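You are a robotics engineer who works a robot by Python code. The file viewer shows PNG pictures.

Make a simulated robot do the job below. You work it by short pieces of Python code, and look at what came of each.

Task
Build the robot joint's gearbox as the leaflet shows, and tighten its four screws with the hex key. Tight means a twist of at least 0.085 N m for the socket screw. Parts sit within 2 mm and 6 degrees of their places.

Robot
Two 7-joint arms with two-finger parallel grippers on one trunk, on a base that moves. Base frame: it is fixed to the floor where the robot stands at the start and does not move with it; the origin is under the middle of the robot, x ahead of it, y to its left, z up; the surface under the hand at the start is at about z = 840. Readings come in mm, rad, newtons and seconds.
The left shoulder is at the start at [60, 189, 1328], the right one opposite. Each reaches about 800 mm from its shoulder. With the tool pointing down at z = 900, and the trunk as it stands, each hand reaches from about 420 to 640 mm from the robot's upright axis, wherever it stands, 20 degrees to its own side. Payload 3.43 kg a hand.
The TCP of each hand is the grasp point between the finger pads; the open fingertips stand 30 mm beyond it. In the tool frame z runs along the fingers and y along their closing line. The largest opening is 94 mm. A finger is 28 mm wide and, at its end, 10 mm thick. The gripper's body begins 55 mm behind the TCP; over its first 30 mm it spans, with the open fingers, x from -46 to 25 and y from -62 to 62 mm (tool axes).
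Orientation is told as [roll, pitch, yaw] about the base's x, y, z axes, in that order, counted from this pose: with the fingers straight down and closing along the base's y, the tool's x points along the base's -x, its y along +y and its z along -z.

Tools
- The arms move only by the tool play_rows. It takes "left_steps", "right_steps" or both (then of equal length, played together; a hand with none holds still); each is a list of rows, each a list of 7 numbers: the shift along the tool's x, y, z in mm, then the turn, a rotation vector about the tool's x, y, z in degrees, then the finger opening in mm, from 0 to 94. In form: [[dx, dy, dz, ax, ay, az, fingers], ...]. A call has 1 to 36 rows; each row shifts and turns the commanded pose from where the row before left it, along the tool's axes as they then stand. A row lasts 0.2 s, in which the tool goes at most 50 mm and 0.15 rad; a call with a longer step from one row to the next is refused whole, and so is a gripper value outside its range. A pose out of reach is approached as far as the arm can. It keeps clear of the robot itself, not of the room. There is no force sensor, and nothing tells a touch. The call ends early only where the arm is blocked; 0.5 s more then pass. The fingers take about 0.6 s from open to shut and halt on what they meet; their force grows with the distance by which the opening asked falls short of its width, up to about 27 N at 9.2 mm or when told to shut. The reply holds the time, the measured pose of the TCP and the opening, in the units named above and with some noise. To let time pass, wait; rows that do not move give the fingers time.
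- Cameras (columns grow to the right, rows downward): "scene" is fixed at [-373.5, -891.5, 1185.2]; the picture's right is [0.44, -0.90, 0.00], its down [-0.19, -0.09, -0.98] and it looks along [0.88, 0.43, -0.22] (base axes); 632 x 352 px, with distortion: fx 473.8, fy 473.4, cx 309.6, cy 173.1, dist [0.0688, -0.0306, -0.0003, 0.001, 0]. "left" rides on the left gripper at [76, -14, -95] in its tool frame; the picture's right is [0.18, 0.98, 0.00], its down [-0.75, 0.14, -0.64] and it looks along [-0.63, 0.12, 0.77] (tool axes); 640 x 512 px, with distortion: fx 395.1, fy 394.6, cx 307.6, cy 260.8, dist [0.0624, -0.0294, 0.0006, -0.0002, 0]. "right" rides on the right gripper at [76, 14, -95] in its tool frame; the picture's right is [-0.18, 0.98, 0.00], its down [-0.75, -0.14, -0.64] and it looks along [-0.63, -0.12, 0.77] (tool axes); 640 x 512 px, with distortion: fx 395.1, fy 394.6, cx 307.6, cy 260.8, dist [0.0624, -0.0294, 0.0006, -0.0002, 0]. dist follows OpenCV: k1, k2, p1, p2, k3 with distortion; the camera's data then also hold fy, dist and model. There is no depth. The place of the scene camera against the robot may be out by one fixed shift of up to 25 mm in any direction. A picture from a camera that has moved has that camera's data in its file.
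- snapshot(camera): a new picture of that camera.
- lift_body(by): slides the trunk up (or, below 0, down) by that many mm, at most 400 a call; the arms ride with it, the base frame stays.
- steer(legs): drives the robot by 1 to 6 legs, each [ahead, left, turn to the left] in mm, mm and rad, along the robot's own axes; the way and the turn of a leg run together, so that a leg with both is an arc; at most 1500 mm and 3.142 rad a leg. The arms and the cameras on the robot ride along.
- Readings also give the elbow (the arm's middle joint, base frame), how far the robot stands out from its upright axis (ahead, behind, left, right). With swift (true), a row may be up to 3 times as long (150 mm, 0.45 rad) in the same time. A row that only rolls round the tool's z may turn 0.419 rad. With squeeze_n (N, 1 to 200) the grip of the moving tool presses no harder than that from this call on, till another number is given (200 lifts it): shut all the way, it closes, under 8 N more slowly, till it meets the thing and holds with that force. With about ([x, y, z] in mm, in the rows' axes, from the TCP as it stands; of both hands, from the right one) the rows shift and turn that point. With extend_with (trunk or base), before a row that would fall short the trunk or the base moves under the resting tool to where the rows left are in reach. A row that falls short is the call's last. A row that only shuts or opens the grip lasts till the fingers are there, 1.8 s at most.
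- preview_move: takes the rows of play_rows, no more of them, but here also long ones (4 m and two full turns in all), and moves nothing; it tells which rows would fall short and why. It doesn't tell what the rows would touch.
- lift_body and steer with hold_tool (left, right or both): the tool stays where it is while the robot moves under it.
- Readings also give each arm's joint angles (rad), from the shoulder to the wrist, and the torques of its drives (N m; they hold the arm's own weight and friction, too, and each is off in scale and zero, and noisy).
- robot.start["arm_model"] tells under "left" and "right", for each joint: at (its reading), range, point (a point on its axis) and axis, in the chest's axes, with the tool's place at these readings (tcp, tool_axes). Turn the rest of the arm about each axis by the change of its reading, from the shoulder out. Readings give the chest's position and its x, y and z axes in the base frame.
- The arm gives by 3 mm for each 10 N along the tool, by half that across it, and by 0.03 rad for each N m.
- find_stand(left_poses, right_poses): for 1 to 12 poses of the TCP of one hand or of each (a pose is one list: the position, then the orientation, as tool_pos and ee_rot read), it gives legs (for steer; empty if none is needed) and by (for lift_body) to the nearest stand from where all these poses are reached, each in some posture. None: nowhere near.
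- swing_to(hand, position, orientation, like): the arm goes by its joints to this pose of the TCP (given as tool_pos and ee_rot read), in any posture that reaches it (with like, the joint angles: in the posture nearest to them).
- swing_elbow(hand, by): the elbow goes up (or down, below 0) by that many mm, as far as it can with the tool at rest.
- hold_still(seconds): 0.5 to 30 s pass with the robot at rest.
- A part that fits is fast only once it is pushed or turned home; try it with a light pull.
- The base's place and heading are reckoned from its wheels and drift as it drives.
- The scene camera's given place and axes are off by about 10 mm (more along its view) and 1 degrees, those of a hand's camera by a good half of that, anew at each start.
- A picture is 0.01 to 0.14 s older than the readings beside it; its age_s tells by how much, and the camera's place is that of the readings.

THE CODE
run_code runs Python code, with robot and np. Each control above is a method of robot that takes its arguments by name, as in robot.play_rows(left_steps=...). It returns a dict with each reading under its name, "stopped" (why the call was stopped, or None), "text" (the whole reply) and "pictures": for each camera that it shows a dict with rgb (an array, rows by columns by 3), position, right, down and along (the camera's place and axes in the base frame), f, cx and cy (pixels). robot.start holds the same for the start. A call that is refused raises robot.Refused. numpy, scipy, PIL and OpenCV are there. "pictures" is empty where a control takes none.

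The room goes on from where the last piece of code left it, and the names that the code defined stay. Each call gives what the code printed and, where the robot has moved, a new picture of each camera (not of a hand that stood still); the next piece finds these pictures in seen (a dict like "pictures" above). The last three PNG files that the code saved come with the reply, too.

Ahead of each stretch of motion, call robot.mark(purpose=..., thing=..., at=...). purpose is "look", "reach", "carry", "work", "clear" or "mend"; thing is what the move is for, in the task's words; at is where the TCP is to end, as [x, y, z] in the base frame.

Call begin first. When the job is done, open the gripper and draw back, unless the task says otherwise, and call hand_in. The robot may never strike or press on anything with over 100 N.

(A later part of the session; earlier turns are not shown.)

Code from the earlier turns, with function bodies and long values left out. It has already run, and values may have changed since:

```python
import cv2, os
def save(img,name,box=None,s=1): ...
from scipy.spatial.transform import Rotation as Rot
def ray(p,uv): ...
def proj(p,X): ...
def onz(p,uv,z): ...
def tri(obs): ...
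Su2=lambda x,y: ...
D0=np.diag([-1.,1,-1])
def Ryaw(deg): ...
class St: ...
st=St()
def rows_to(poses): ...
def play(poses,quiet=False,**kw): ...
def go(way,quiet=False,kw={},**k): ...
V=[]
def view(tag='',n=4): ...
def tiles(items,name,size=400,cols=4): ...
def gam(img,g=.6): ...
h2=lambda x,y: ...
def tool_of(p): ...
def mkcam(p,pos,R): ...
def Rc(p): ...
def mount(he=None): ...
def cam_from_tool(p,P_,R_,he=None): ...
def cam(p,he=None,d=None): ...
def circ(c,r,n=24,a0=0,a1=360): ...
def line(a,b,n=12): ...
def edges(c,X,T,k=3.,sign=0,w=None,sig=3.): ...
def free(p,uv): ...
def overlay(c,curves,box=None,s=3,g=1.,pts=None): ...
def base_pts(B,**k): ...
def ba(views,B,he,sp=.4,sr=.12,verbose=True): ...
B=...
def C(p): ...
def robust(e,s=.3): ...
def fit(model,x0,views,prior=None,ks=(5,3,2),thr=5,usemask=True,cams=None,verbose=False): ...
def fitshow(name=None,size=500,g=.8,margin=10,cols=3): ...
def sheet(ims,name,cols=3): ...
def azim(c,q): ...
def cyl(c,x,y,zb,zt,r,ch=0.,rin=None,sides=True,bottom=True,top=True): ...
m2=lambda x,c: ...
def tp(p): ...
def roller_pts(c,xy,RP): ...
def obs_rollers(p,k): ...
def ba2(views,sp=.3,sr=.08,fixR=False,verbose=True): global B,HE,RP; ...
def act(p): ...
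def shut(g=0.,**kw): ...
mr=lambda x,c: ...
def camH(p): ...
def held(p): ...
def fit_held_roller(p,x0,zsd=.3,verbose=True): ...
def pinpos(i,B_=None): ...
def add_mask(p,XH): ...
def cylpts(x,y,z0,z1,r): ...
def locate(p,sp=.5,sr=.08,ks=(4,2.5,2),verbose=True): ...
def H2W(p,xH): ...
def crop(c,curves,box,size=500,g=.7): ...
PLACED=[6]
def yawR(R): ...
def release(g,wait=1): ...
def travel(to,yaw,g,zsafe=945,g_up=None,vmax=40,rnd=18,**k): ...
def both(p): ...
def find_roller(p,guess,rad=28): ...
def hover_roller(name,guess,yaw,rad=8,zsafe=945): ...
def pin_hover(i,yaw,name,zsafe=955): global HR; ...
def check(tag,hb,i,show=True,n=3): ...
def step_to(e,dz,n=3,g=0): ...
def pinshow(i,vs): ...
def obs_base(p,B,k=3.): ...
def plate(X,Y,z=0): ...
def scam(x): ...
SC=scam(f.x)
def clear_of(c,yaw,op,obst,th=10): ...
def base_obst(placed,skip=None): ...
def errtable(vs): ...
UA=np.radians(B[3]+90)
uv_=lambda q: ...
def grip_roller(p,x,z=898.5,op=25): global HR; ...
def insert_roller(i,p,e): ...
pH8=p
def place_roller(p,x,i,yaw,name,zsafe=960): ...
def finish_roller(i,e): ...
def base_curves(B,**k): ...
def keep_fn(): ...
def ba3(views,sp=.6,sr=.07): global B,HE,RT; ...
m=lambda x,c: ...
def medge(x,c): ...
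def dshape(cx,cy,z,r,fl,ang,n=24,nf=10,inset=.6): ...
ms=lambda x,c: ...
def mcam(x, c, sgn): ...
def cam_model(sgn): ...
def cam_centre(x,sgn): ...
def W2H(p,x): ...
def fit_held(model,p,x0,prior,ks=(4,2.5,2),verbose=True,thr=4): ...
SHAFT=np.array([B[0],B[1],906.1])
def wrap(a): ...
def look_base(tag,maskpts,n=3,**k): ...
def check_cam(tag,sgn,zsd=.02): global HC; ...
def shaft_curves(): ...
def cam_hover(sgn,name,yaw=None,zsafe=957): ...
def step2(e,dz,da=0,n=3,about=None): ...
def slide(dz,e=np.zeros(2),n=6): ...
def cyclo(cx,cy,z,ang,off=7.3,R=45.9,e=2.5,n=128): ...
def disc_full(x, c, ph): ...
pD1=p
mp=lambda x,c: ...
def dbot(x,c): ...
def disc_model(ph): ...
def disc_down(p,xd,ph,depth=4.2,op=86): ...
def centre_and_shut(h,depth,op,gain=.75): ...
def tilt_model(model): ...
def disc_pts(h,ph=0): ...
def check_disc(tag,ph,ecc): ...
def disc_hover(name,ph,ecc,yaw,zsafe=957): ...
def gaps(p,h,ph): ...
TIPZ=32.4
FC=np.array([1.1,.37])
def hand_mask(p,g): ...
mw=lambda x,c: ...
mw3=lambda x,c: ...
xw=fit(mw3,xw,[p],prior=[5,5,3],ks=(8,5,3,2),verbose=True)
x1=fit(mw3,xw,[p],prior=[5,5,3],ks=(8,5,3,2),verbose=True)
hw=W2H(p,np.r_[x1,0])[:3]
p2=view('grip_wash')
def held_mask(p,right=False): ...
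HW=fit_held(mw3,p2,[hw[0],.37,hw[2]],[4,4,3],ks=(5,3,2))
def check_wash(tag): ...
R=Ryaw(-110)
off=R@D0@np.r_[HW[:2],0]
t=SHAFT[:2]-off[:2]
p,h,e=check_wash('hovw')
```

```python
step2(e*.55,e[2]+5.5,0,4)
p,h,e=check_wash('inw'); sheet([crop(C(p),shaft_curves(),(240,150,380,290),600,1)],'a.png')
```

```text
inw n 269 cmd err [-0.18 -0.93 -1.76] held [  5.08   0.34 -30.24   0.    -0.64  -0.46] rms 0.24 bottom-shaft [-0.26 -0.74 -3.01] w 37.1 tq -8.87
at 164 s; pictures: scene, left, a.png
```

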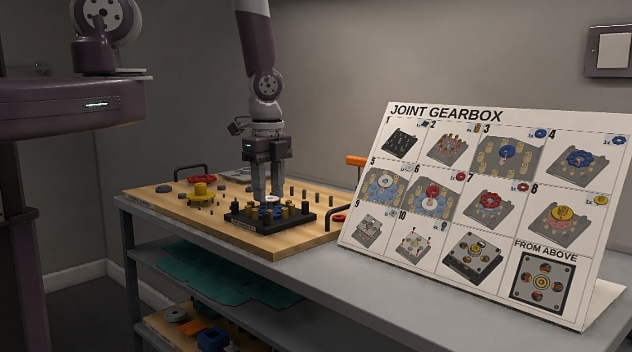

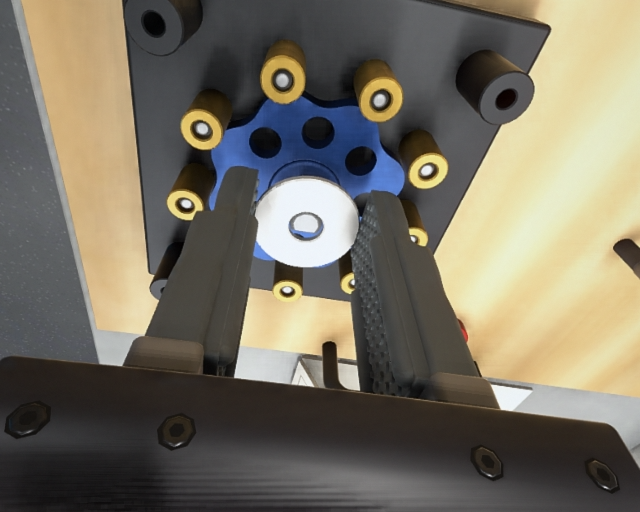

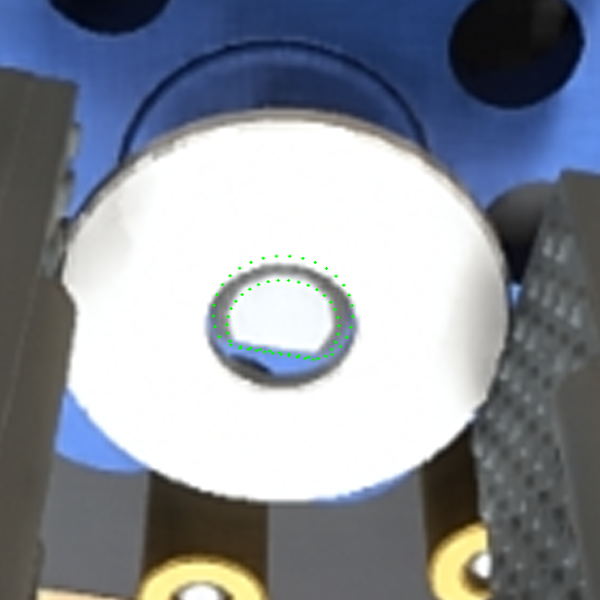

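```python
def turn_slide(e,dz,da,about,fr=(.08,.2,.34,.58,.8,.93,1),fa=(.3,.7,1,1,1,1,1)):
    p0,R0=st.p.copy(),st.R.copy(); a=R0@D0@np.r_[about[:2],0]; ps=[]
    for f,g in zip(fr,fa):
        Rz=Rot.from_euler('z',da*g,degrees=True).as_matrix(); ps.append((p0+a-Rz@a-np.r_[np.array(e[:2])*g,dz*f],Rz@R0,st.g))
    play(ps,quiet=True)
turn_slide(e*.5,e[2]+26.5,20,HW,fa=(.33,.7,1,1,1,1,1))
p,h,e=check_wash('seatw')
release(44)
p=view('wash_rel'); p['d']=np.r_[both(p),0,0,0]; locate(p,sp=.8,ks=(5,3,2),verbose=False)
x=fit(tilt_model(lambda x,c:mw3(x[:3],c)),np.r_[SHAFT[:2],881.4,0,0,0],[p],prior=[3,3,4,1,5,5],verbose=True,ks=(4,3,2)); print(x[:2]-SHAFT[:2])
save(p['rgb'],'a.png',(160,60,480,340),3)
```

```text
seatw n 306 cmd err [ 0.02 -0.54 -1.85] held [  4.97   0.28 -30.1    0.    -0.61  -0.58] rms 0.32 bottom-shaft [  0.04   0.18 -26.44] w 37.1 tq -6.85
fit [ 451.92 -403.43  881.93    0.     -0.27   -0.18] +- [0.05 0.22 0.33 1.   0.4  0.32] rms 0.32 [53]
[0.06 0.35]
at 167 s; pictures: scene, left, a.png
```

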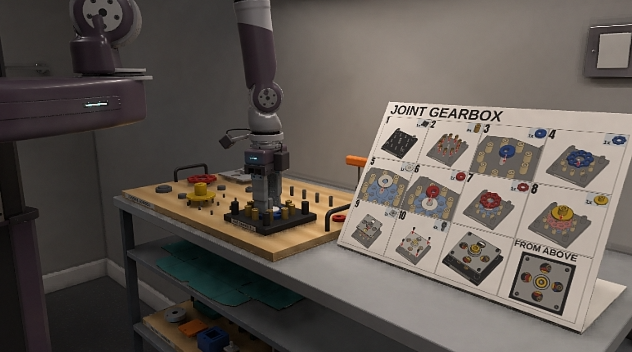

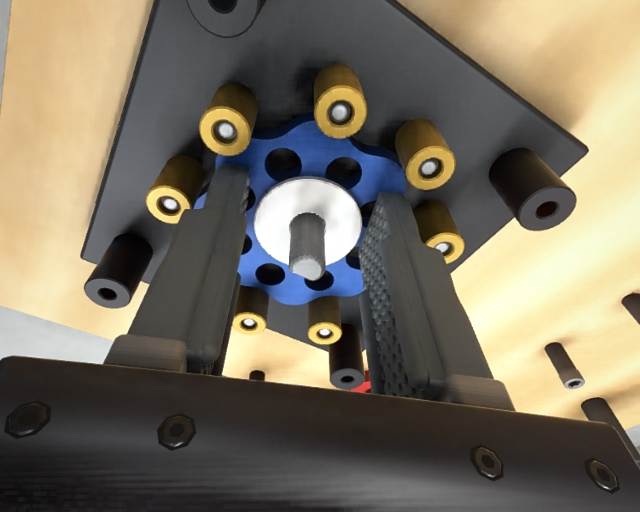

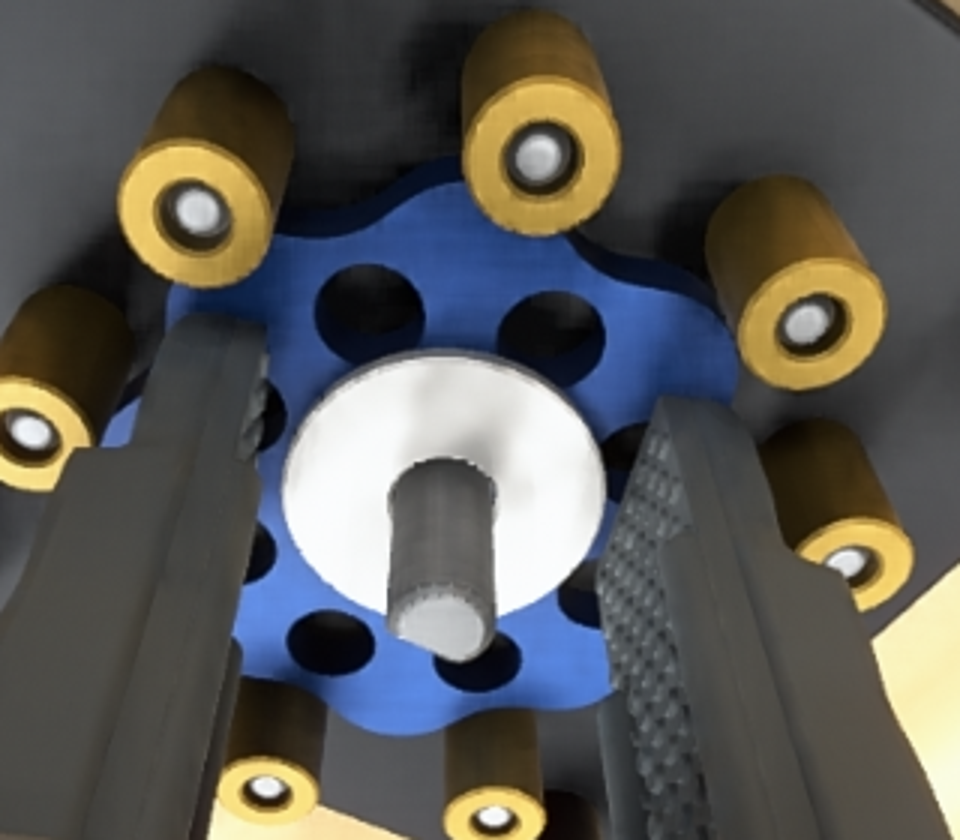

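```python
VV={q['tag']:q for q in V}
X,e_=tri([(C(VV['hov1']),(122,247)),(C(V[1]),(175,207))]); print('leaflet corner',X,uv_(X),e_)
d=ray(SC,Su2(296,58)); o=SC['position']; vv=np.array([-np.sin(UA),np.cos(UA)]); s=(uv_(X)[1]-o[:2]@vv)/(d[:2]@vv); T_=o+s*d; print('leaflet top',T_,uv_(T_))
xr=fit(cam_model(-1),[518.1,-530.1,864.1,84.4],[VV['hov_3'],V[1]],prior=[5,5,.3,10],verbose=True); cc=cam_centre(xr,-1); print(cc,uv_(cc))
for uv in ((137,226),): q=onz(C(VV['hov_3']),uv,858); print('handle foot',q,uv_(q))
print(tri([(C(VV['hov_3']),(106,266)),(C(V[1]),(229,344))]))
```

```text
leaflet corner [ 421.17 -567.5   840.76] (np.float64(588.6166428975354), np.float64(-391.11616851838994)) [array([0. , 0.4]), array([ 0.1, -0.3])]
leaflet top [ 567.95 -620.39 1102.66] (np.float64(744.6402675876936), np.float64(-391.11616851838994))
fit [ 518.18 -530.25  863.84   84.31] +- [0.07 0.07 0.13 1.06] rms 0.26 [67, 79]
[ 517.94 -532.74] (np.float64(667.8673421388621), np.float64(-325.6043021117813))
handle foot [ 538.83 -569.83  858.  ] (np.float64(700.104152009415), np.float64(-353.42133792273063))
(array([ 535.63, -568.99,  890.05]), [array([ 1.2, -1.4]), array([-0.5,  0.7])])
at 167 s; pictures: none, as the robot has not moved
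```

```python
robot.mark(purpose='clear',thing='white spacer',at=[st.p[0],st.p[1],950])
t=cc-(Ryaw(-110)@D0@[4,.37,0])[:2]
robot.mark(purpose='reach',thing='red eccentric',at=[t[0],t[1],890])
travel(np.r_[t,914],-110,48,950,kw=dict(squeeze_n=200))
p=view('hov_rcam'); p['d']=np.r_[both(p),0,0,0]
xr=fit(cam_model(-1),xr,[p],prior=[5,5,.3,10],ks=(7,4,2.5,2),verbose=True); fitshow('a.png'); print(act(p)[0],W2H(p,np.r_[cam_centre(xr,-1),xr[2:]]))
```

```text
t 169.0 cmd [ 518.96 -528.85  914.  ] [   0.    0. -110.] meas [517.0, -530.2, 911.2] [   0.23    0.17 -109.66] w 48.7  
fit [ 518.35 -530.59  863.64   79.53] +- [0.05 0.11 0.19 1.17] rms 0.39 [80]
[ 516.89 -528.77  911.84] [  3.91   2.29 -48.19 189.15]
at 169 s; pictures: scene, left, a.png
```

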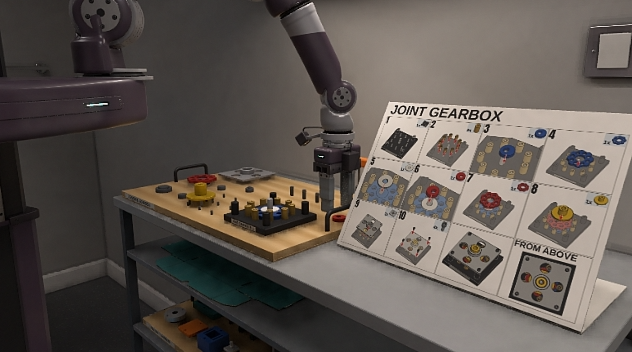

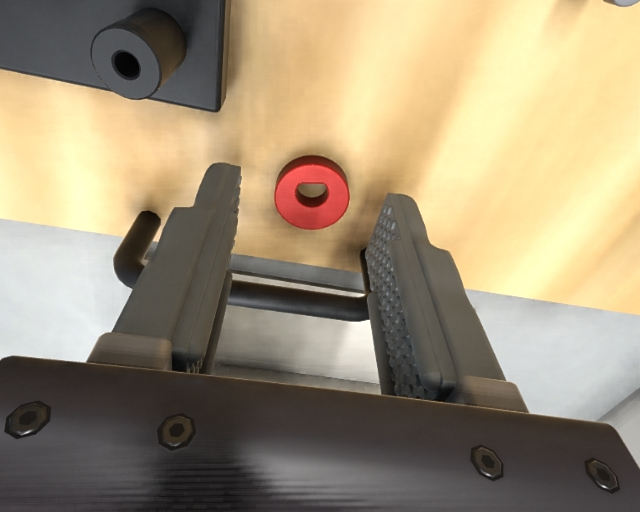

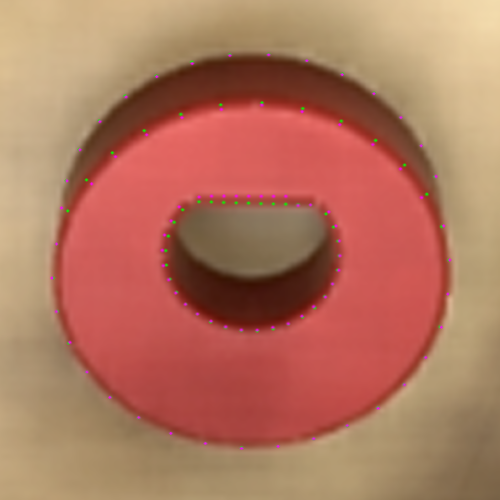

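```python
def flat_only(p,x,c=None,w=3.2):
    def m(y,c):
        a=np.radians(y[0]); n=np.array([np.cos(a),np.sin(a),0]); t=np.array([-n[1],n[0],0]); o=np.array(x[:3])+y[1]*n
        return [line(o-w*t,o+w*t,24)]
    return fit(m,[x[3],4.45],[p],cams=[c or C(p)],prior=[20,1],ks=(1.5,1.5),usemask=False)
print([flat_only(q,xr) for q in (p,VV['hov_3'])])
h=W2H(p,np.r_[cam_centre(xr,-1),xr[2:]])
t=st.p+st.R@D0@np.array([0,(h[1]-.37)*.7,0]); t[2]-=act(p)[0][2]-890.0
go([(t,st.R,42)],vmax=12)
p1=view('down_rcam'); p1['d']=np.r_[both(p1),0,0,0]
x1=fit(cam_model(-1),xr,[p1],prior=[5,5,3,10],ks=(7,4,2.5,2),verbose=True); h=W2H(p1,np.r_[cam_centre(x1,-1),x1[2:]]); print(h,act(p1)[0],flat_only(p1,x1))
assert abs(h[1])<3 and h[2]>-28.5
shut()
p2=view('grip_rcam'); p2['d']=np.r_[both(p2),0,0,0]; locate(p2,sp=.7)
x0=W2H(p2,np.r_[x1[:2],864.0,x1[3]]); print(x0)
fit_held(cam_model(-1),p2,x0,[4,4,3,8],ks=(7,4,2.5,2))
HC=fit_held(cam_model(-1),p2,x0,[4,4,.2,8],ks=(7,4,2.5,2)); fitshow('a.png'); print(cam_centre(HC,-1),flat_only(p2,HC,camH(p2)))
```

```text
[array([80.41,  5.03]), array([84.74,  4.78])]
t 170.1 cmd [ 520.22 -529.31  892.16] [   0.    0. -110.] meas [522.1, -531.0, 890.7] [  -0.06    0.34 -109.66] w 41.6  
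fit [ 518.87 -531.07  863.87   79.25] +- [0.05 0.13 0.19 1.2 ] rms 0.41 [80]
[  4.55  -1.49 -26.57 188.92] [ 521.29 -529.87  890.46] [80.9  5. ]
t 170.9 cmd [ 520.22 -529.31  892.16] [   0.    0. -110.] meas [521.8, -531.3, 890.6] [   0.06    0.17 -109.66] w 28.9  
locate grip_rcam [-0.2   0.29 -0.99 -0.02 -0.02 -0.02] +- [0.15 0.07 0.22] n 40 rms 0.48
[  1.78  -0.8  -25.47 188.91]
fit [  2.22  -0.27 -26.34 190.49] +- [0.16 0.06 0.24 1.44] rms 0.45 [72]
fit [  1.79  -0.34 -25.72 190.01] +- [0.12 0.06 0.16 1.39] rms 0.47 [73]
[4.25 0.1 ] [186.58   4.69]
at 171 s; pictures: scene, left, a.png
```

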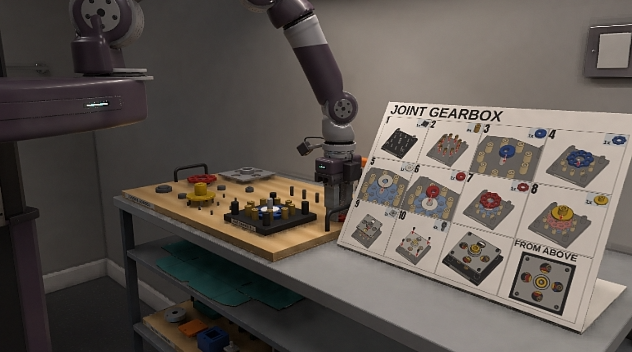

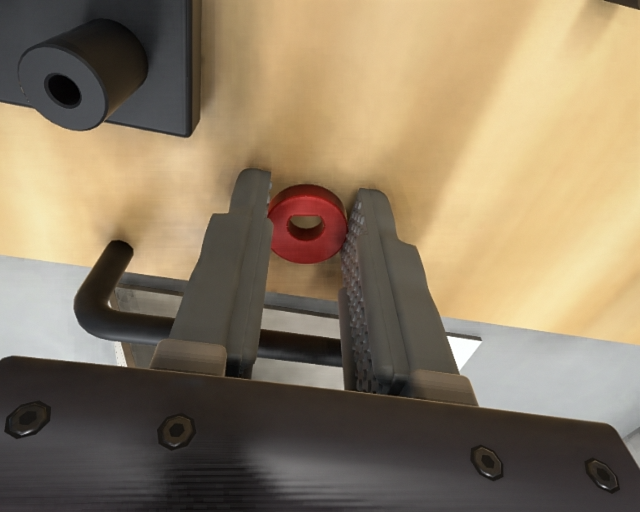

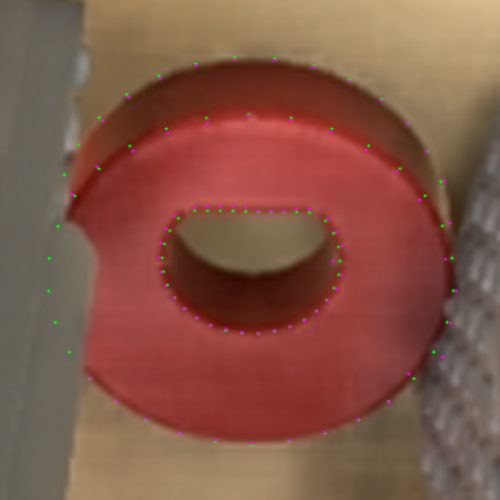

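```python
HC[3]=190.
yaw=60.; R=Ryaw(yaw); off=R@D0@np.r_[HC[:2],0]; t=SHAFT[:2]-off[:2]; zh=SHAFT[2]+7+7.9-HC[2]
robot.mark(purpose='carry',thing='red eccentric onto the shaft',at=[t[0],t[1],915])
go([(np.r_[st.p[:2],950],st.R,0),((495,-480,962),Ryaw(-85),0),((470,-430,962),Ryaw(-15),0),(np.r_[t,960],R,0),(np.r_[t,zh],R,0)],vmax=30,rnd=15)
p,h,e,ea=check_cam('hov',-1); print(flat_only(p,h,camH(p)),st.r['left_joint angles'])
sheet([crop(C(p),shaft_curves(),(250,160,375,285),700),crop(C(p),[],(250,160,375,285),700)],'a.png')
```

```text
t 176.4 cmd [ 450.68 -405.16  946.72] [ 0.  0. 60.] meas [451.3, -404.9, 944.8] [ 0.11 -0.17 59.82] w 29.0  
hov n 277 cmd err [ 0.89  0.13 -2.62] [ 0.15 -0.18] held [  1.78  -0.3  -25.73 192.8 ] rms 0.47 bottom-shaft [0.84 0.27 4.38] ang 2.5 tq -9.1
[188.14   4.14] [0.705, 0.195, 1.225, 1.527, -0.009, 0.194, 1.937]
at 176 s; pictures: scene, left, a.png
```

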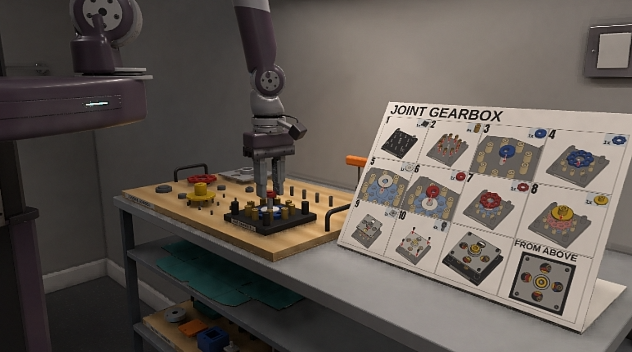

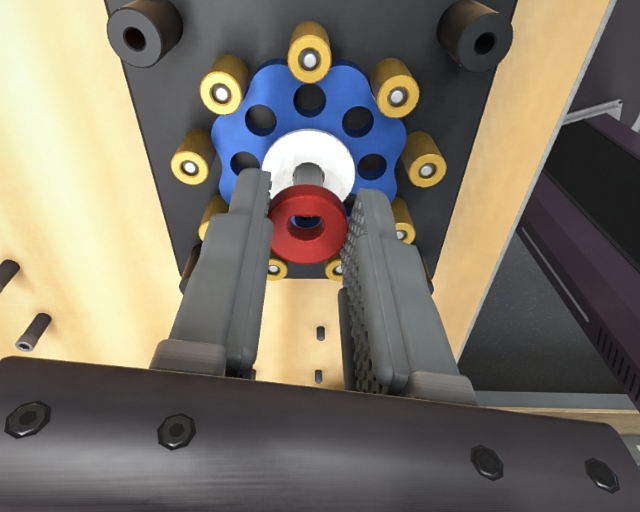

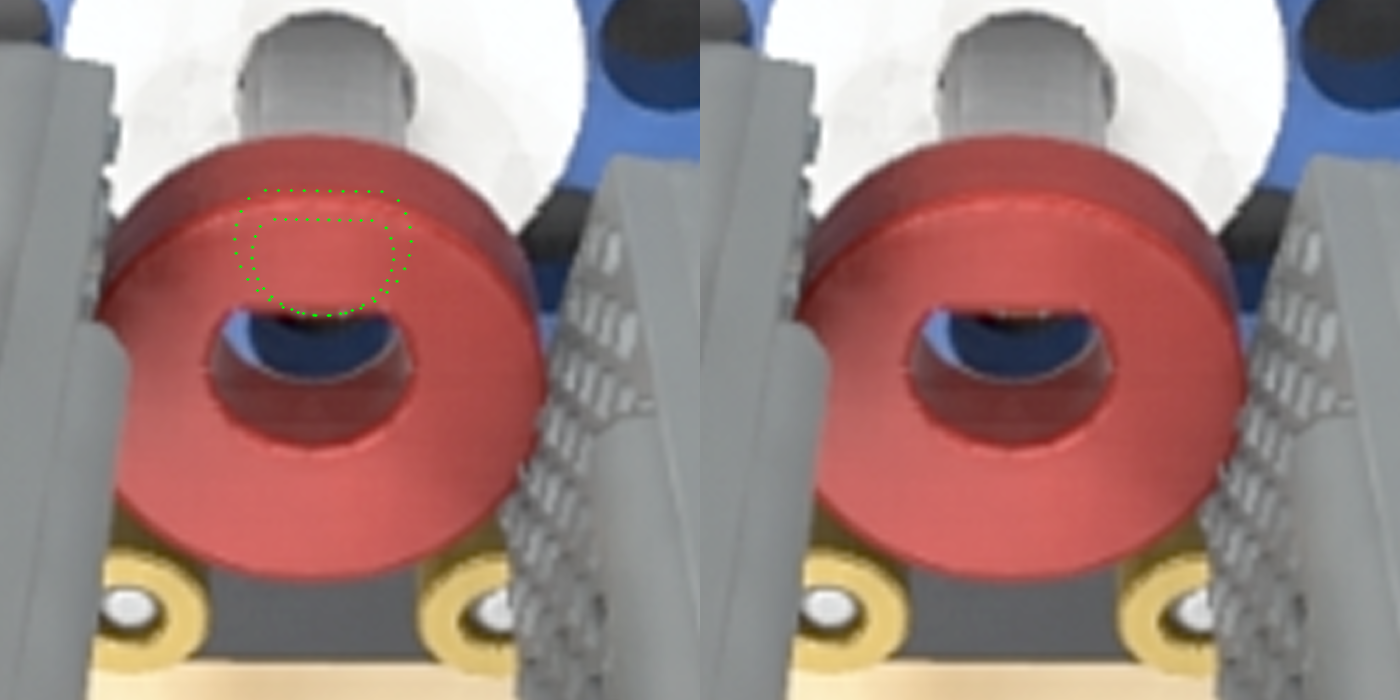

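```python
step2(e*.5,e[2]+.5,0)
p,h,e,ea=check_cam('cam_touch',-1); ims=[crop(C(p),shaft_curves(),(250,160,375,285),600)]
if np.hypot(*e[:2])<1.2:
    step2(e*.6,e[2]+5.5,0,3); p,h,e,ea=check_cam('cam_in',-1); ims.append(crop(C(p),shaft_curves(),(250,160,375,285),600))
sheet(ims,'a.png')
```

```text
cam_touch n 289 cmd err [ 1.3  -1.33 -1.14] [ 0.12 -0.25] held [  1.72  -0.27 -25.73 191.65] rms 0.45 bottom-shaft [ 0.8  -1.33  0.99] ang 1.9 tq -8.91
at 177 s; pictures: scene, left, a.png
```

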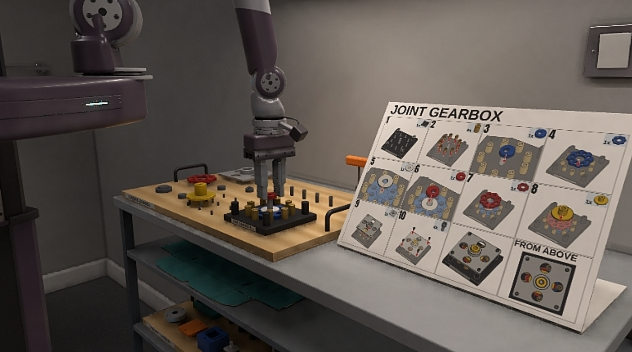

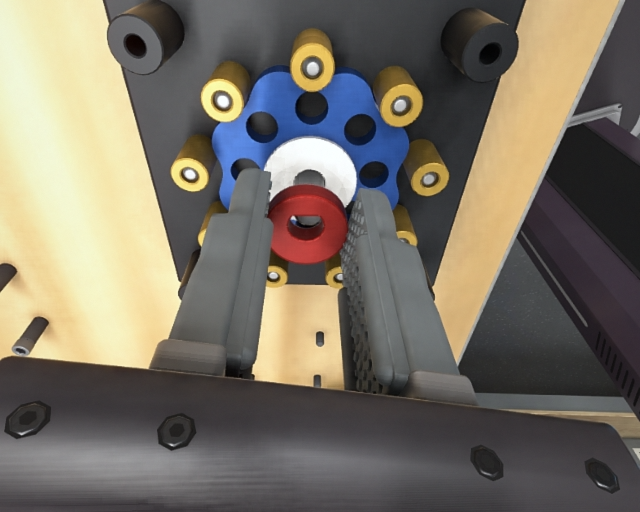

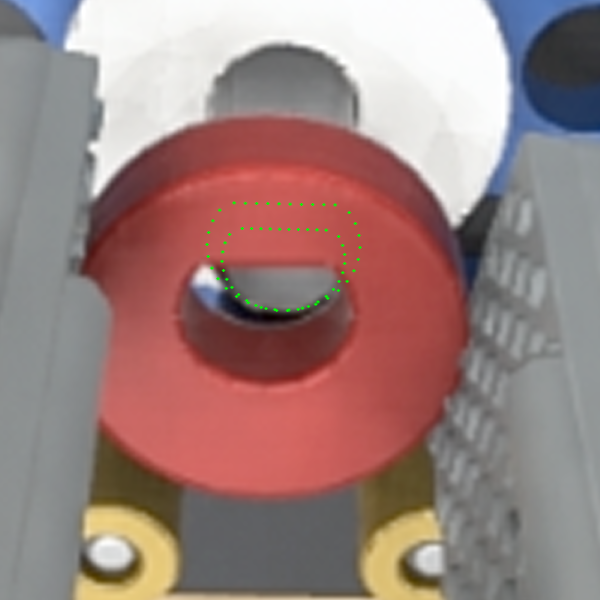

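```python
step2(e*.65,0.3,0,2)
p,h,e,ea=check_cam('cam_touch',-1); ims=[crop(C(p),shaft_curves(),(250,160,375,285),600)]
if np.hypot(*e[:2])<1.0:
    step2(e*.6,e[2]+5.,0,3); p,h,e,ea=check_cam('cam_in',-1); ims.append(crop(C(p),shaft_curves(),(250,160,375,285),600))
sheet(ims,'a.png')
```

```text
cam_touch n 284 cmd err [ 1.46 -1.07 -1.36] [ 0.16 -0.19] held [  1.75  -0.36 -25.73 192.03] rms 0.45 bottom-shaft [ 0.49 -0.24  0.46] ang 2.2 tq -8.87
cam_in n 287 cmd err [ 0.95 -1.07 -1.52] [-0.05 -0.13] held [  1.77  -0.35 -25.73 193.18] rms 0.44 bottom-shaft [-0.22 -0.17 -5.16] ang 3.4 tq -8.2
at 179 s; pictures: scene, left, a.png
```

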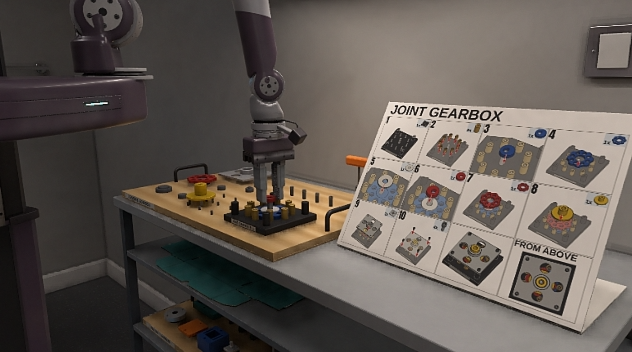

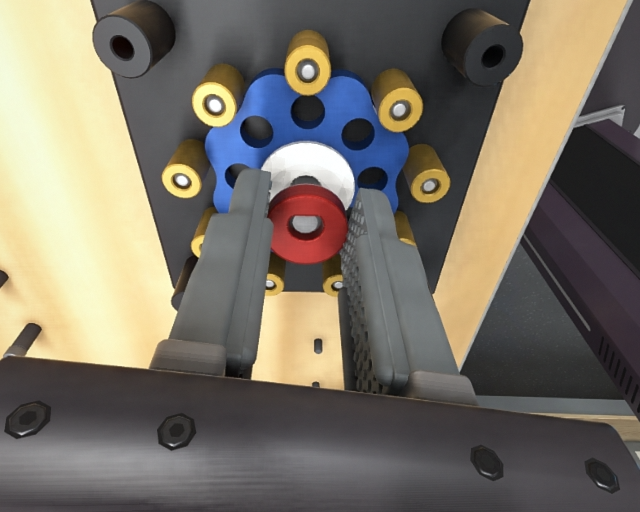

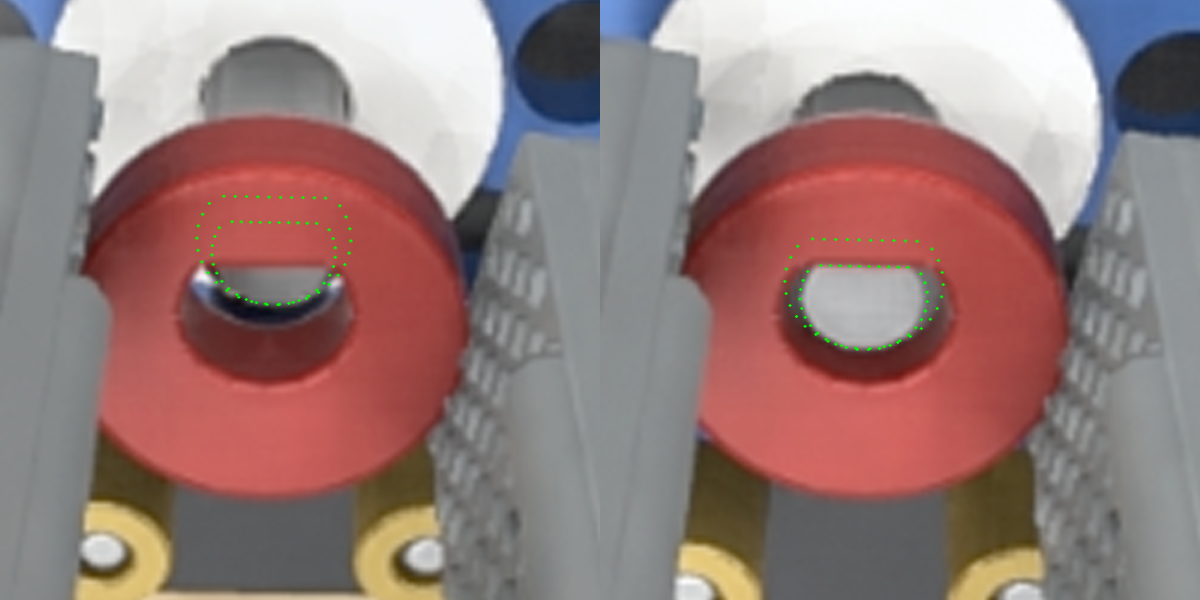

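```python
slide(e[2]+24.4+1.2,e*.3,5)
p,h,e,ea=check_cam('cam_seat',-1)
c=C(pD1); cen=onz(c,(267,360),874); hl=onz(c,(273,333),874); a0=np.degrees(np.arctan2(*(hl-cen)[1::-1])); print(cen,a0)
for q in (pD1,pH8): q.pop('mask',None)
xrd=fit(disc_model(22.5),[cen[0],cen[1],874,a0],[pD1,pH8],prior=[9,9,.5,9],ks=(5,3,2),verbose=True); fitshow('a.png',600)
```

```text
cam_seat n 287 cmd err [ 0.85 -1.18  1.09] [-0.01 -0.14] held [  1.97  -0.5  -25.72 194.51] rms 0.52 bottom-shaft [ -0.05  -0.1  -22.98] ang 4.7 tq -6.64
[659.01 -59.05 874.  ] 159.6313320872549
fit [662.15 -59.36 873.5  160.29] +- [0.09 0.03 0.07 0.08] rms 0.32 [180, 163]
at 180 s; pictures: scene, left, a.png
```

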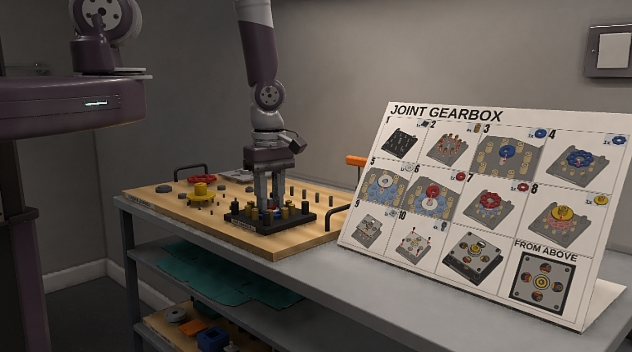

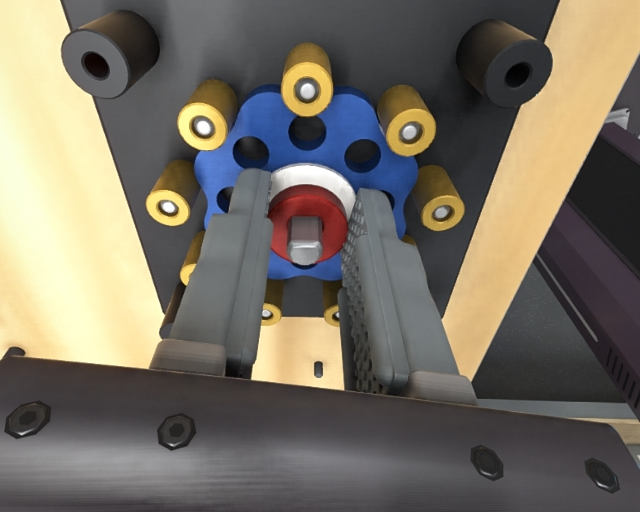

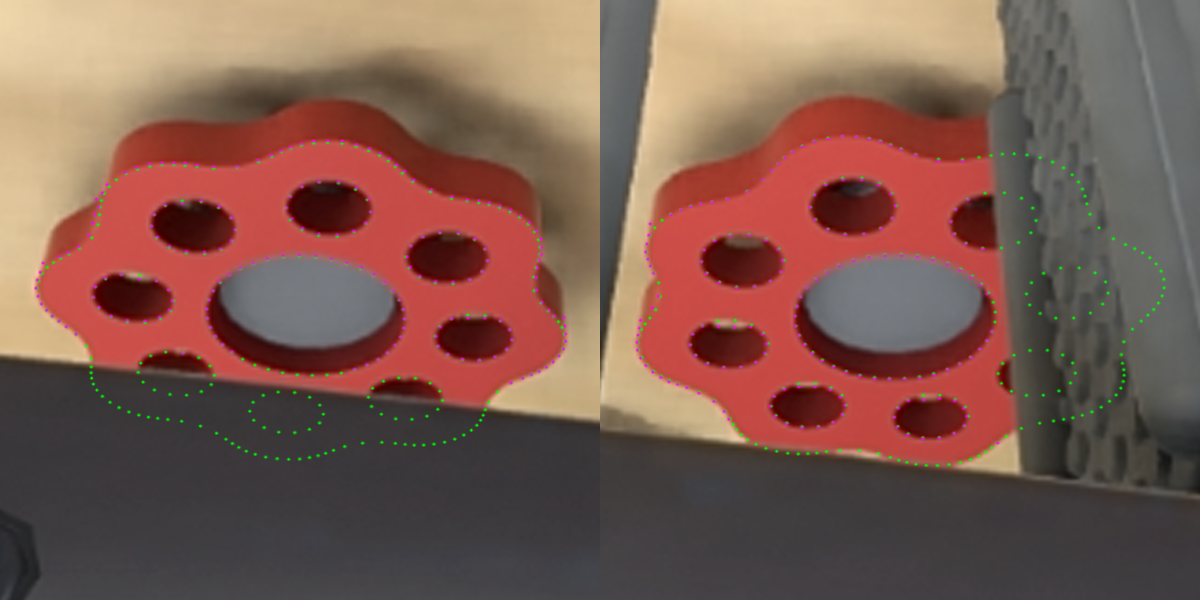

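```python
robot.mark(purpose='clear',thing='red eccentric',at=[st.p[0],st.p[1],950])
release(38)
p=view('rcam_rel'); p['d']=np.r_[both(p),0,0,0]; locate(p,sp=.8,ks=(5,3,2),verbose=False)
fit(lambda x,c:[circ(x,14.85,48)],np.r_[plate(-2.5,0)[:2],889.6],[p],prior=[.3,.3,3],verbose=True); print(plate(-2.5,0))
robot.mark(purpose='reach',thing='red disc',at=[662,-59.4,902])
travel([661,-59.4,926],2.8,89,960)
p=view('hov_rdisc'); p['d']=np.r_[both(p),0,0,0]; pD2=p
xd=fit(disc_model(22.5),xrd,[p],prior=[9,9,9,9],ks=(8,5,3,2),verbose=True); fitshow('a.png',700); print(W2H(p,xd))
```

```text
fit [ 452.34 -401.68  891.09] +- [0.07 0.15 0.2 ] rms 0.44 [44]
[ 452.72 -401.44  870.66]
t 184.8 cmd [661.  -59.4 926. ] [0.  0.  2.8] meas [660.9, -62.6, 924.1] [-0.11  0.06  2.81] w 89.1  
fit [661.24 -59.86 873.54 160.04] +- [0.03 0.02 0.05 0.04] rms 0.16 [280]
[  1.87   1.59 -51.33 157.21]
at 185 s; pictures: scene, left, a.png
```

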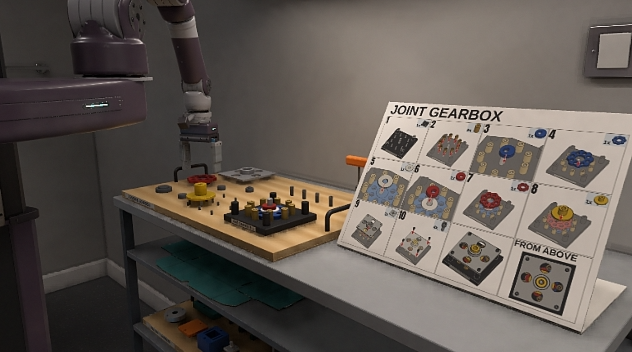

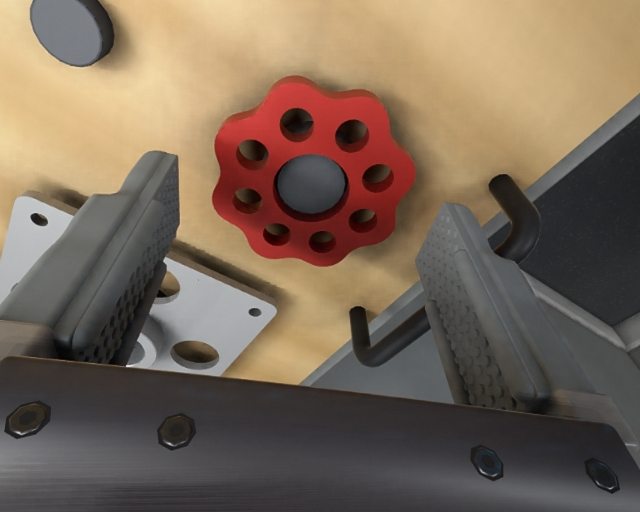

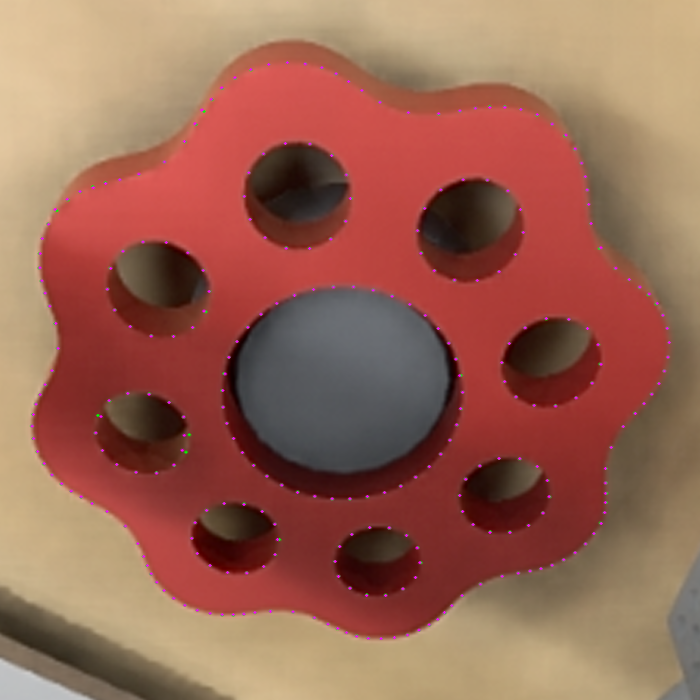

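```python
VV={q['tag']:q for q in V}; q=VV['rcam_rel']; q['mask']=held_mask(q,True)
x=fit(lambda x,c:cyl(c,x[0],x[1],x[3],x[2],x[4],sides=False),np.r_[plate(-2.5,0)[:2],890,882,14.85],[q],prior=[.2,.2,3,3,.3],verbose=True,ks=(3,2)); ims=fitshow(size=600)
fit(lambda x,c:[circ(x[:3],x[3],40,azim(c,x)-70,azim(c,x)+70)],np.r_[SHAFT[:2],882,19.4],[q],prior=[.2,.2,3,.1],verbose=True,ks=(3,2)); ims+=fitshow(size=600)
q2=VV['cam_in']; fit(lambda x,c:[circ(x[:3],x[3],40,azim(c,x)-70,azim(c,x)+70)],np.r_[SHAFT[:2],882,19.4],[q2],prior=[.2,.2,3,.1],verbose=True,ks=(3,2),usemask=False)
q3=VV['cam_seat']; ims.append(crop(C(q3),[],(250,150,370,270),600))
sheet(ims,'a.png')
```

```text
fit [ 452.48 -401.35  890.59  883.02   14.91] +- [0.08 0.19 0.27 0.31 0.05] rms 0.36 [45]
fit [ 451.45 -403.73  883.     19.5 ] +- [0.07 0.18 0.36 0.07] rms 0.32 [36]
fit [ 451.88 -403.78  883.35   19.4 ] +- [0.08 0.18 0.42 0.07] rms 0.28 [39]
at 185 s; pictures: a.png
```

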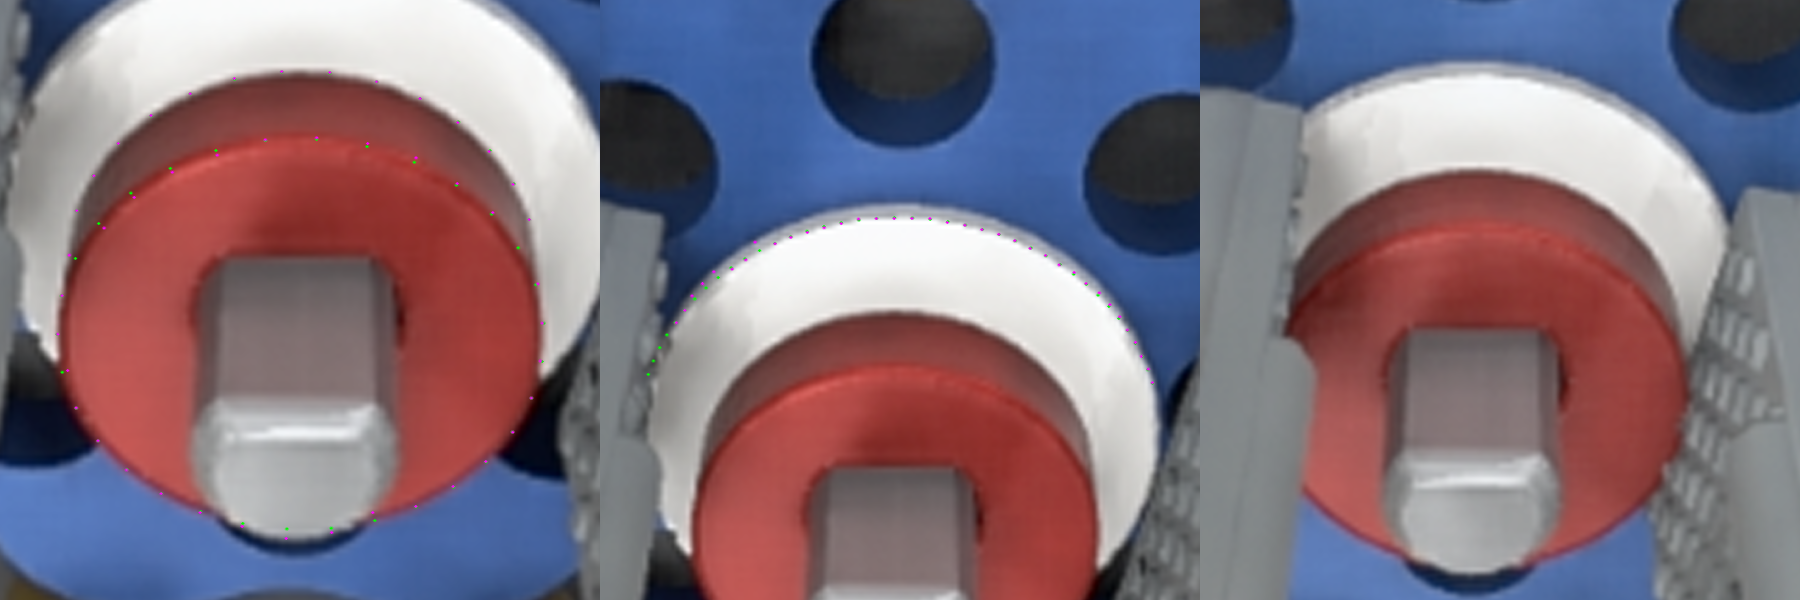

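```python
def disc_down(p,xd,ph,depth=4.2,op=86):
    h=W2H(p,xd); t=st.p+st.R@D0@np.r_[(h[:2]-FC)*.8,h[2]+TIPZ-depth]
    go([(t,st.R,op)],vmax=12)
    p1=view('down_disc'); p1['d']=np.r_[both(p1),0,0,0]
    x1=fit(disc_model(ph),xd,[p1],prior=[9,9,9,9],ks=(8,5,3,2),verbose=True)
    h=W2H(p1,x1); print('in hand',h,'depth',TIPZ+h[2],act(p1)[0]); return p1,x1,h
p1,x1,h=disc_down(p,xd,22.5,4.0)
centre_and_shut(h,4.2,82,.7)
p2=view('grip_disc'); p2['d']=np.r_[both(p2),0,0,0]
HD=fit_held(disc_model(22.5),p2,np.r_[FC,-28.2,h[3]],[5,5,5,5],ks=(6,4,2.5,2)); fitshow('a.png',600); print('depth',TIPZ+HD[2])
```

```text
t 185.9 cmd [661.57 -58.4  903.07] [0.  0.  2.8] meas [661.0, -59.5, 901.9] [ 0.06 -0.23  2.86] w 85.8  
fit [661.4  -58.83 873.78 160.07] +- [0.03 0.01 0.04 0.04] rms 0.14 [280]
in hand [  0.77   0.07 -28.41 157.21] depth 3.9947112346751013 [660.47 -59.01 902.19]
t 187.7 cmd [661.35 -58.62 902.92] [0.  0.  2.8] meas [663.2, -60.1, 901.2] [-0.06 -0.11  2.86] w 76.4  
fit [  0.68   0.3  -27.63 157.12] +- [0.03 0.02 0.05 0.04] rms 0.21 [262]
depth 4.766283537094836
at 188 s; pictures: scene, left, a.png
```

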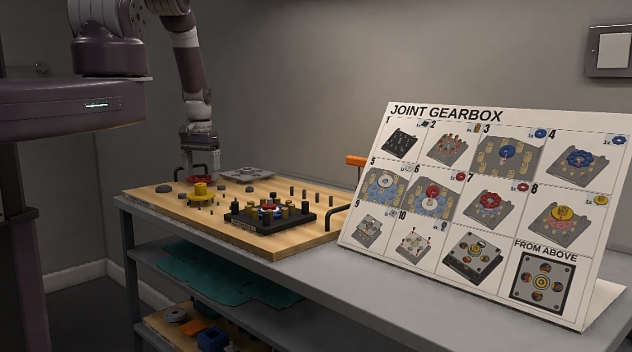

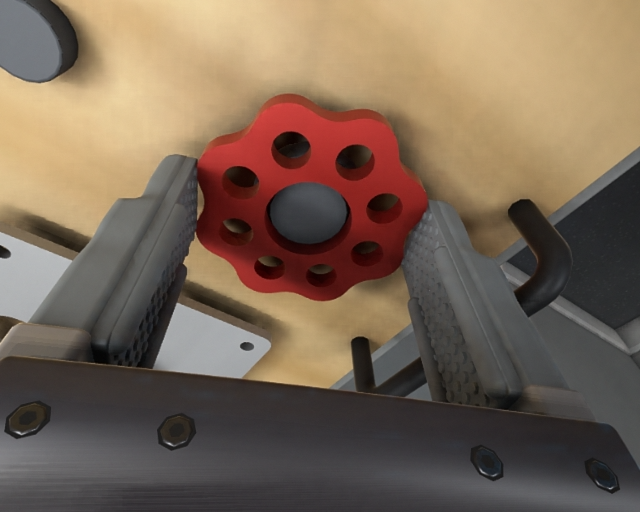

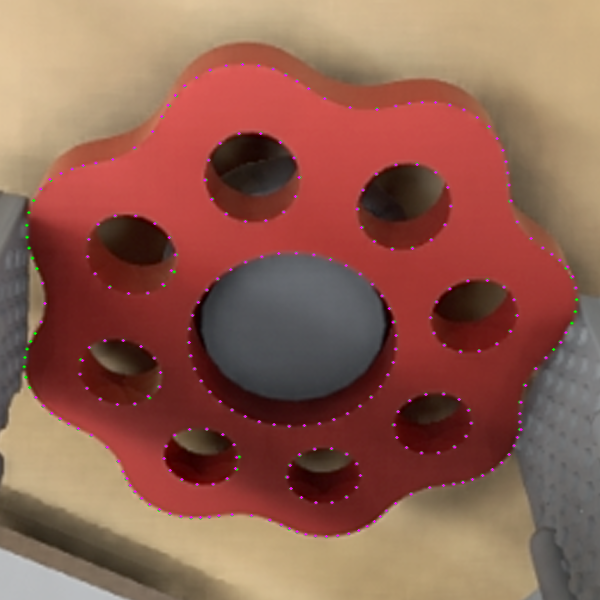

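```python
p,h,e,ea=disc_hover('red disc',22.5,-2.5,2.8,zsafe=962)
step2(e*.55,e[2]-2.0,-ea*.7,about=HD)
p,h,e,ea=check_disc('neard',22.5,-2.5); print(gaps(p,h,22.5))
```

```text
t 192.2 cmd [ 452.05 -401.77  934.81] [0.   0.   2.94] meas [453.3, -404.1, 933.4] [ 0.06 -0.11  2.86] w 76.4  
hovd n 213 cmd err [ 0.2  -2.12 -1.32] [-0.05 -0.1 ] held [  0.62   0.25 -27.38 157.21   0.31   0.29] rms 0.19 
   bottom-ring [ 0.21 -2.2   4.93] ang -0.07 tq -9.19
neard n 223 cmd err [-0.27 -1.84 -1.51] [-0.01 -0.07] held [  0.61   0.24 -27.36 157.22   0.27   0.29] rms 0.18 
   bottom-ring [-0.4  -0.69  1.84] ang -0.04 tq -9.55
[-0.17 -0.02  0.29  0.74  1.26  1.1   0.48  0.07 -0.14]
at 193 s; pictures: scene, left
```

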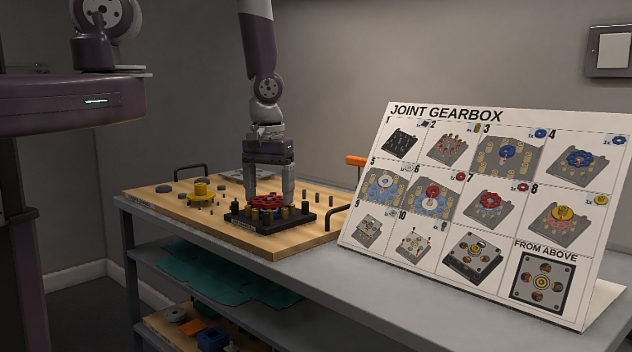

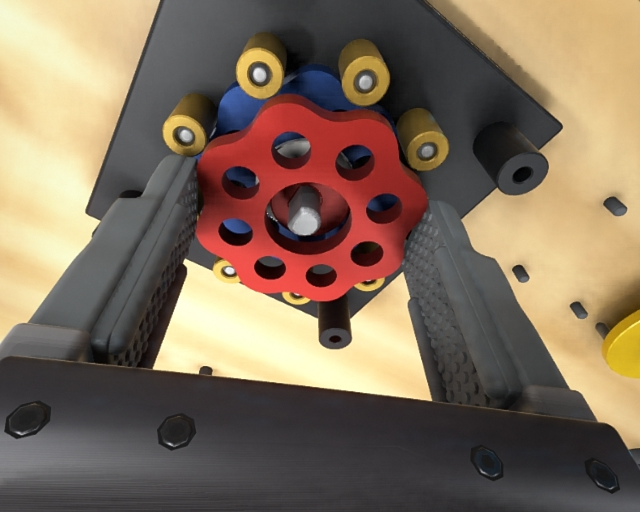

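```python
step2(e*.8,e[2]+1.8,0,4)
p,h,e,ea=check_disc('ind',22.5,-2.5); print(gaps(p,h,22.5))
```

```text
ind n 244 cmd err [ 0.83 -1.04 -1.63] [-0.05 -0.07] held [  0.61   0.25 -27.36 157.21   0.26   0.28] rms 0.15 
   bottom-ring [ 1.02  0.65 -1.93] ang -0.04 tq -9.03
[ 1.59  1.16  0.55 -0.17 -0.65  0.1   1.33  1.77  1.82]
at 194 s; pictures: scene, left
```

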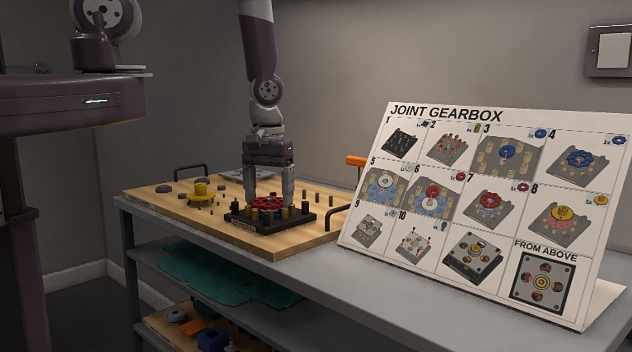

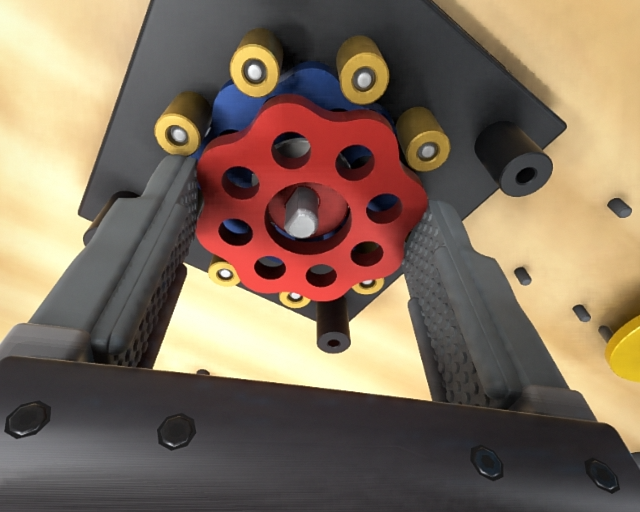

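```python
step2(e*.6,0,0,2)
p,h,e,ea=check_disc('ind',22.5,-2.5); print(gaps(p,h,22.5))
```

```text
ind n 239 cmd err [ 0.38 -1.98 -1.56] [ 0.   -0.11] held [  0.59   0.25 -27.34 157.22   0.25   0.32] rms 0.15 
   bottom-ring [-0.04 -0.65 -1.83] ang -0.04 tq -9.51
[-0.   -0.03  0.1   0.41  0.92  1.18  0.81  0.44  0.16]
at 195 s; pictures: scene
```

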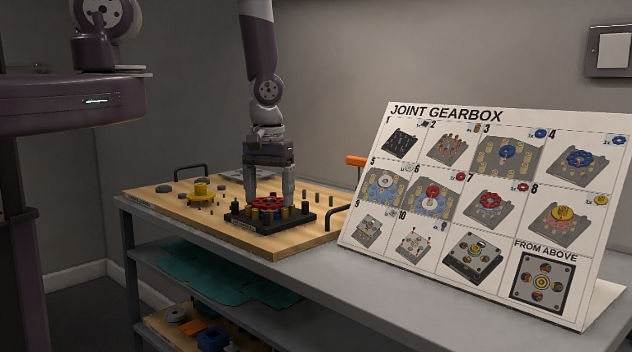

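```python
camxy=np.array([452.6,-401.4])-plate(-2.5,0)[:2]
step2(np.r_[e[:2]-camxy,0]*.6,0.3,0,2)
p,h,e,ea=check_disc('ind',22.5,-2.5); print(gaps(p,h,22.5))
def drop_disc(ph,ecc,z):
    robot.mark(purpose='carry',thing='red disc (let it settle on its cam)',at=st.p.tolist())
    release(85)
    p=view('disc_drop'); add_mask(p,disc_pts(HD-[0,0,7,0],ph)); p['d']=np.r_[both(p),0,0,0]; locate(p,sp=.8,ks=(5,3,2))
    x=fit(tilt_model(disc_model(ph)),np.r_[plate(ecc,0)[:2],z,B[3],0,0],[dict(p,mask=hand_mask(p,85))],prior=[3,3,9,5,9,9],ks=(6,4,2),verbose=True); print(x[:2]-plate(ecc,0)[:2])
    save(p['rgb'],'a.png',(160,30,480,330),3.5); return p,x
if np.hypot(*(e[:2]-camxy))<.55: p,xred=drop_disc(22.5,-2.5,890.5)
```

```text
ind n 245 cmd err [ 0.83 -1.78 -1.85] [-0.06 -0.12] held [  0.61   0.25 -27.36 157.22   0.27   0.3 ] rms 0.17 
   bottom-ring [ 0.39 -0.07 -2.43] ang -0.07 tq -9.82
[0.69 0.49 0.3  0.18 0.26 0.75 1.   0.99 0.86]
locate disc_drop [-0.68  1.16  0.23 -0.12  0.07 -0.08] +- [0.04 0.04 0.05] n 282 rms 0.43
fit [ 452.24 -402.35  892.78 -108.58    4.33    3.33] +- [0.07 0.04 0.12 0.09 0.14 0.13] rms 0.65 [141]
[-0.48 -0.91]
at 196 s; pictures: scene, left, a.png
```

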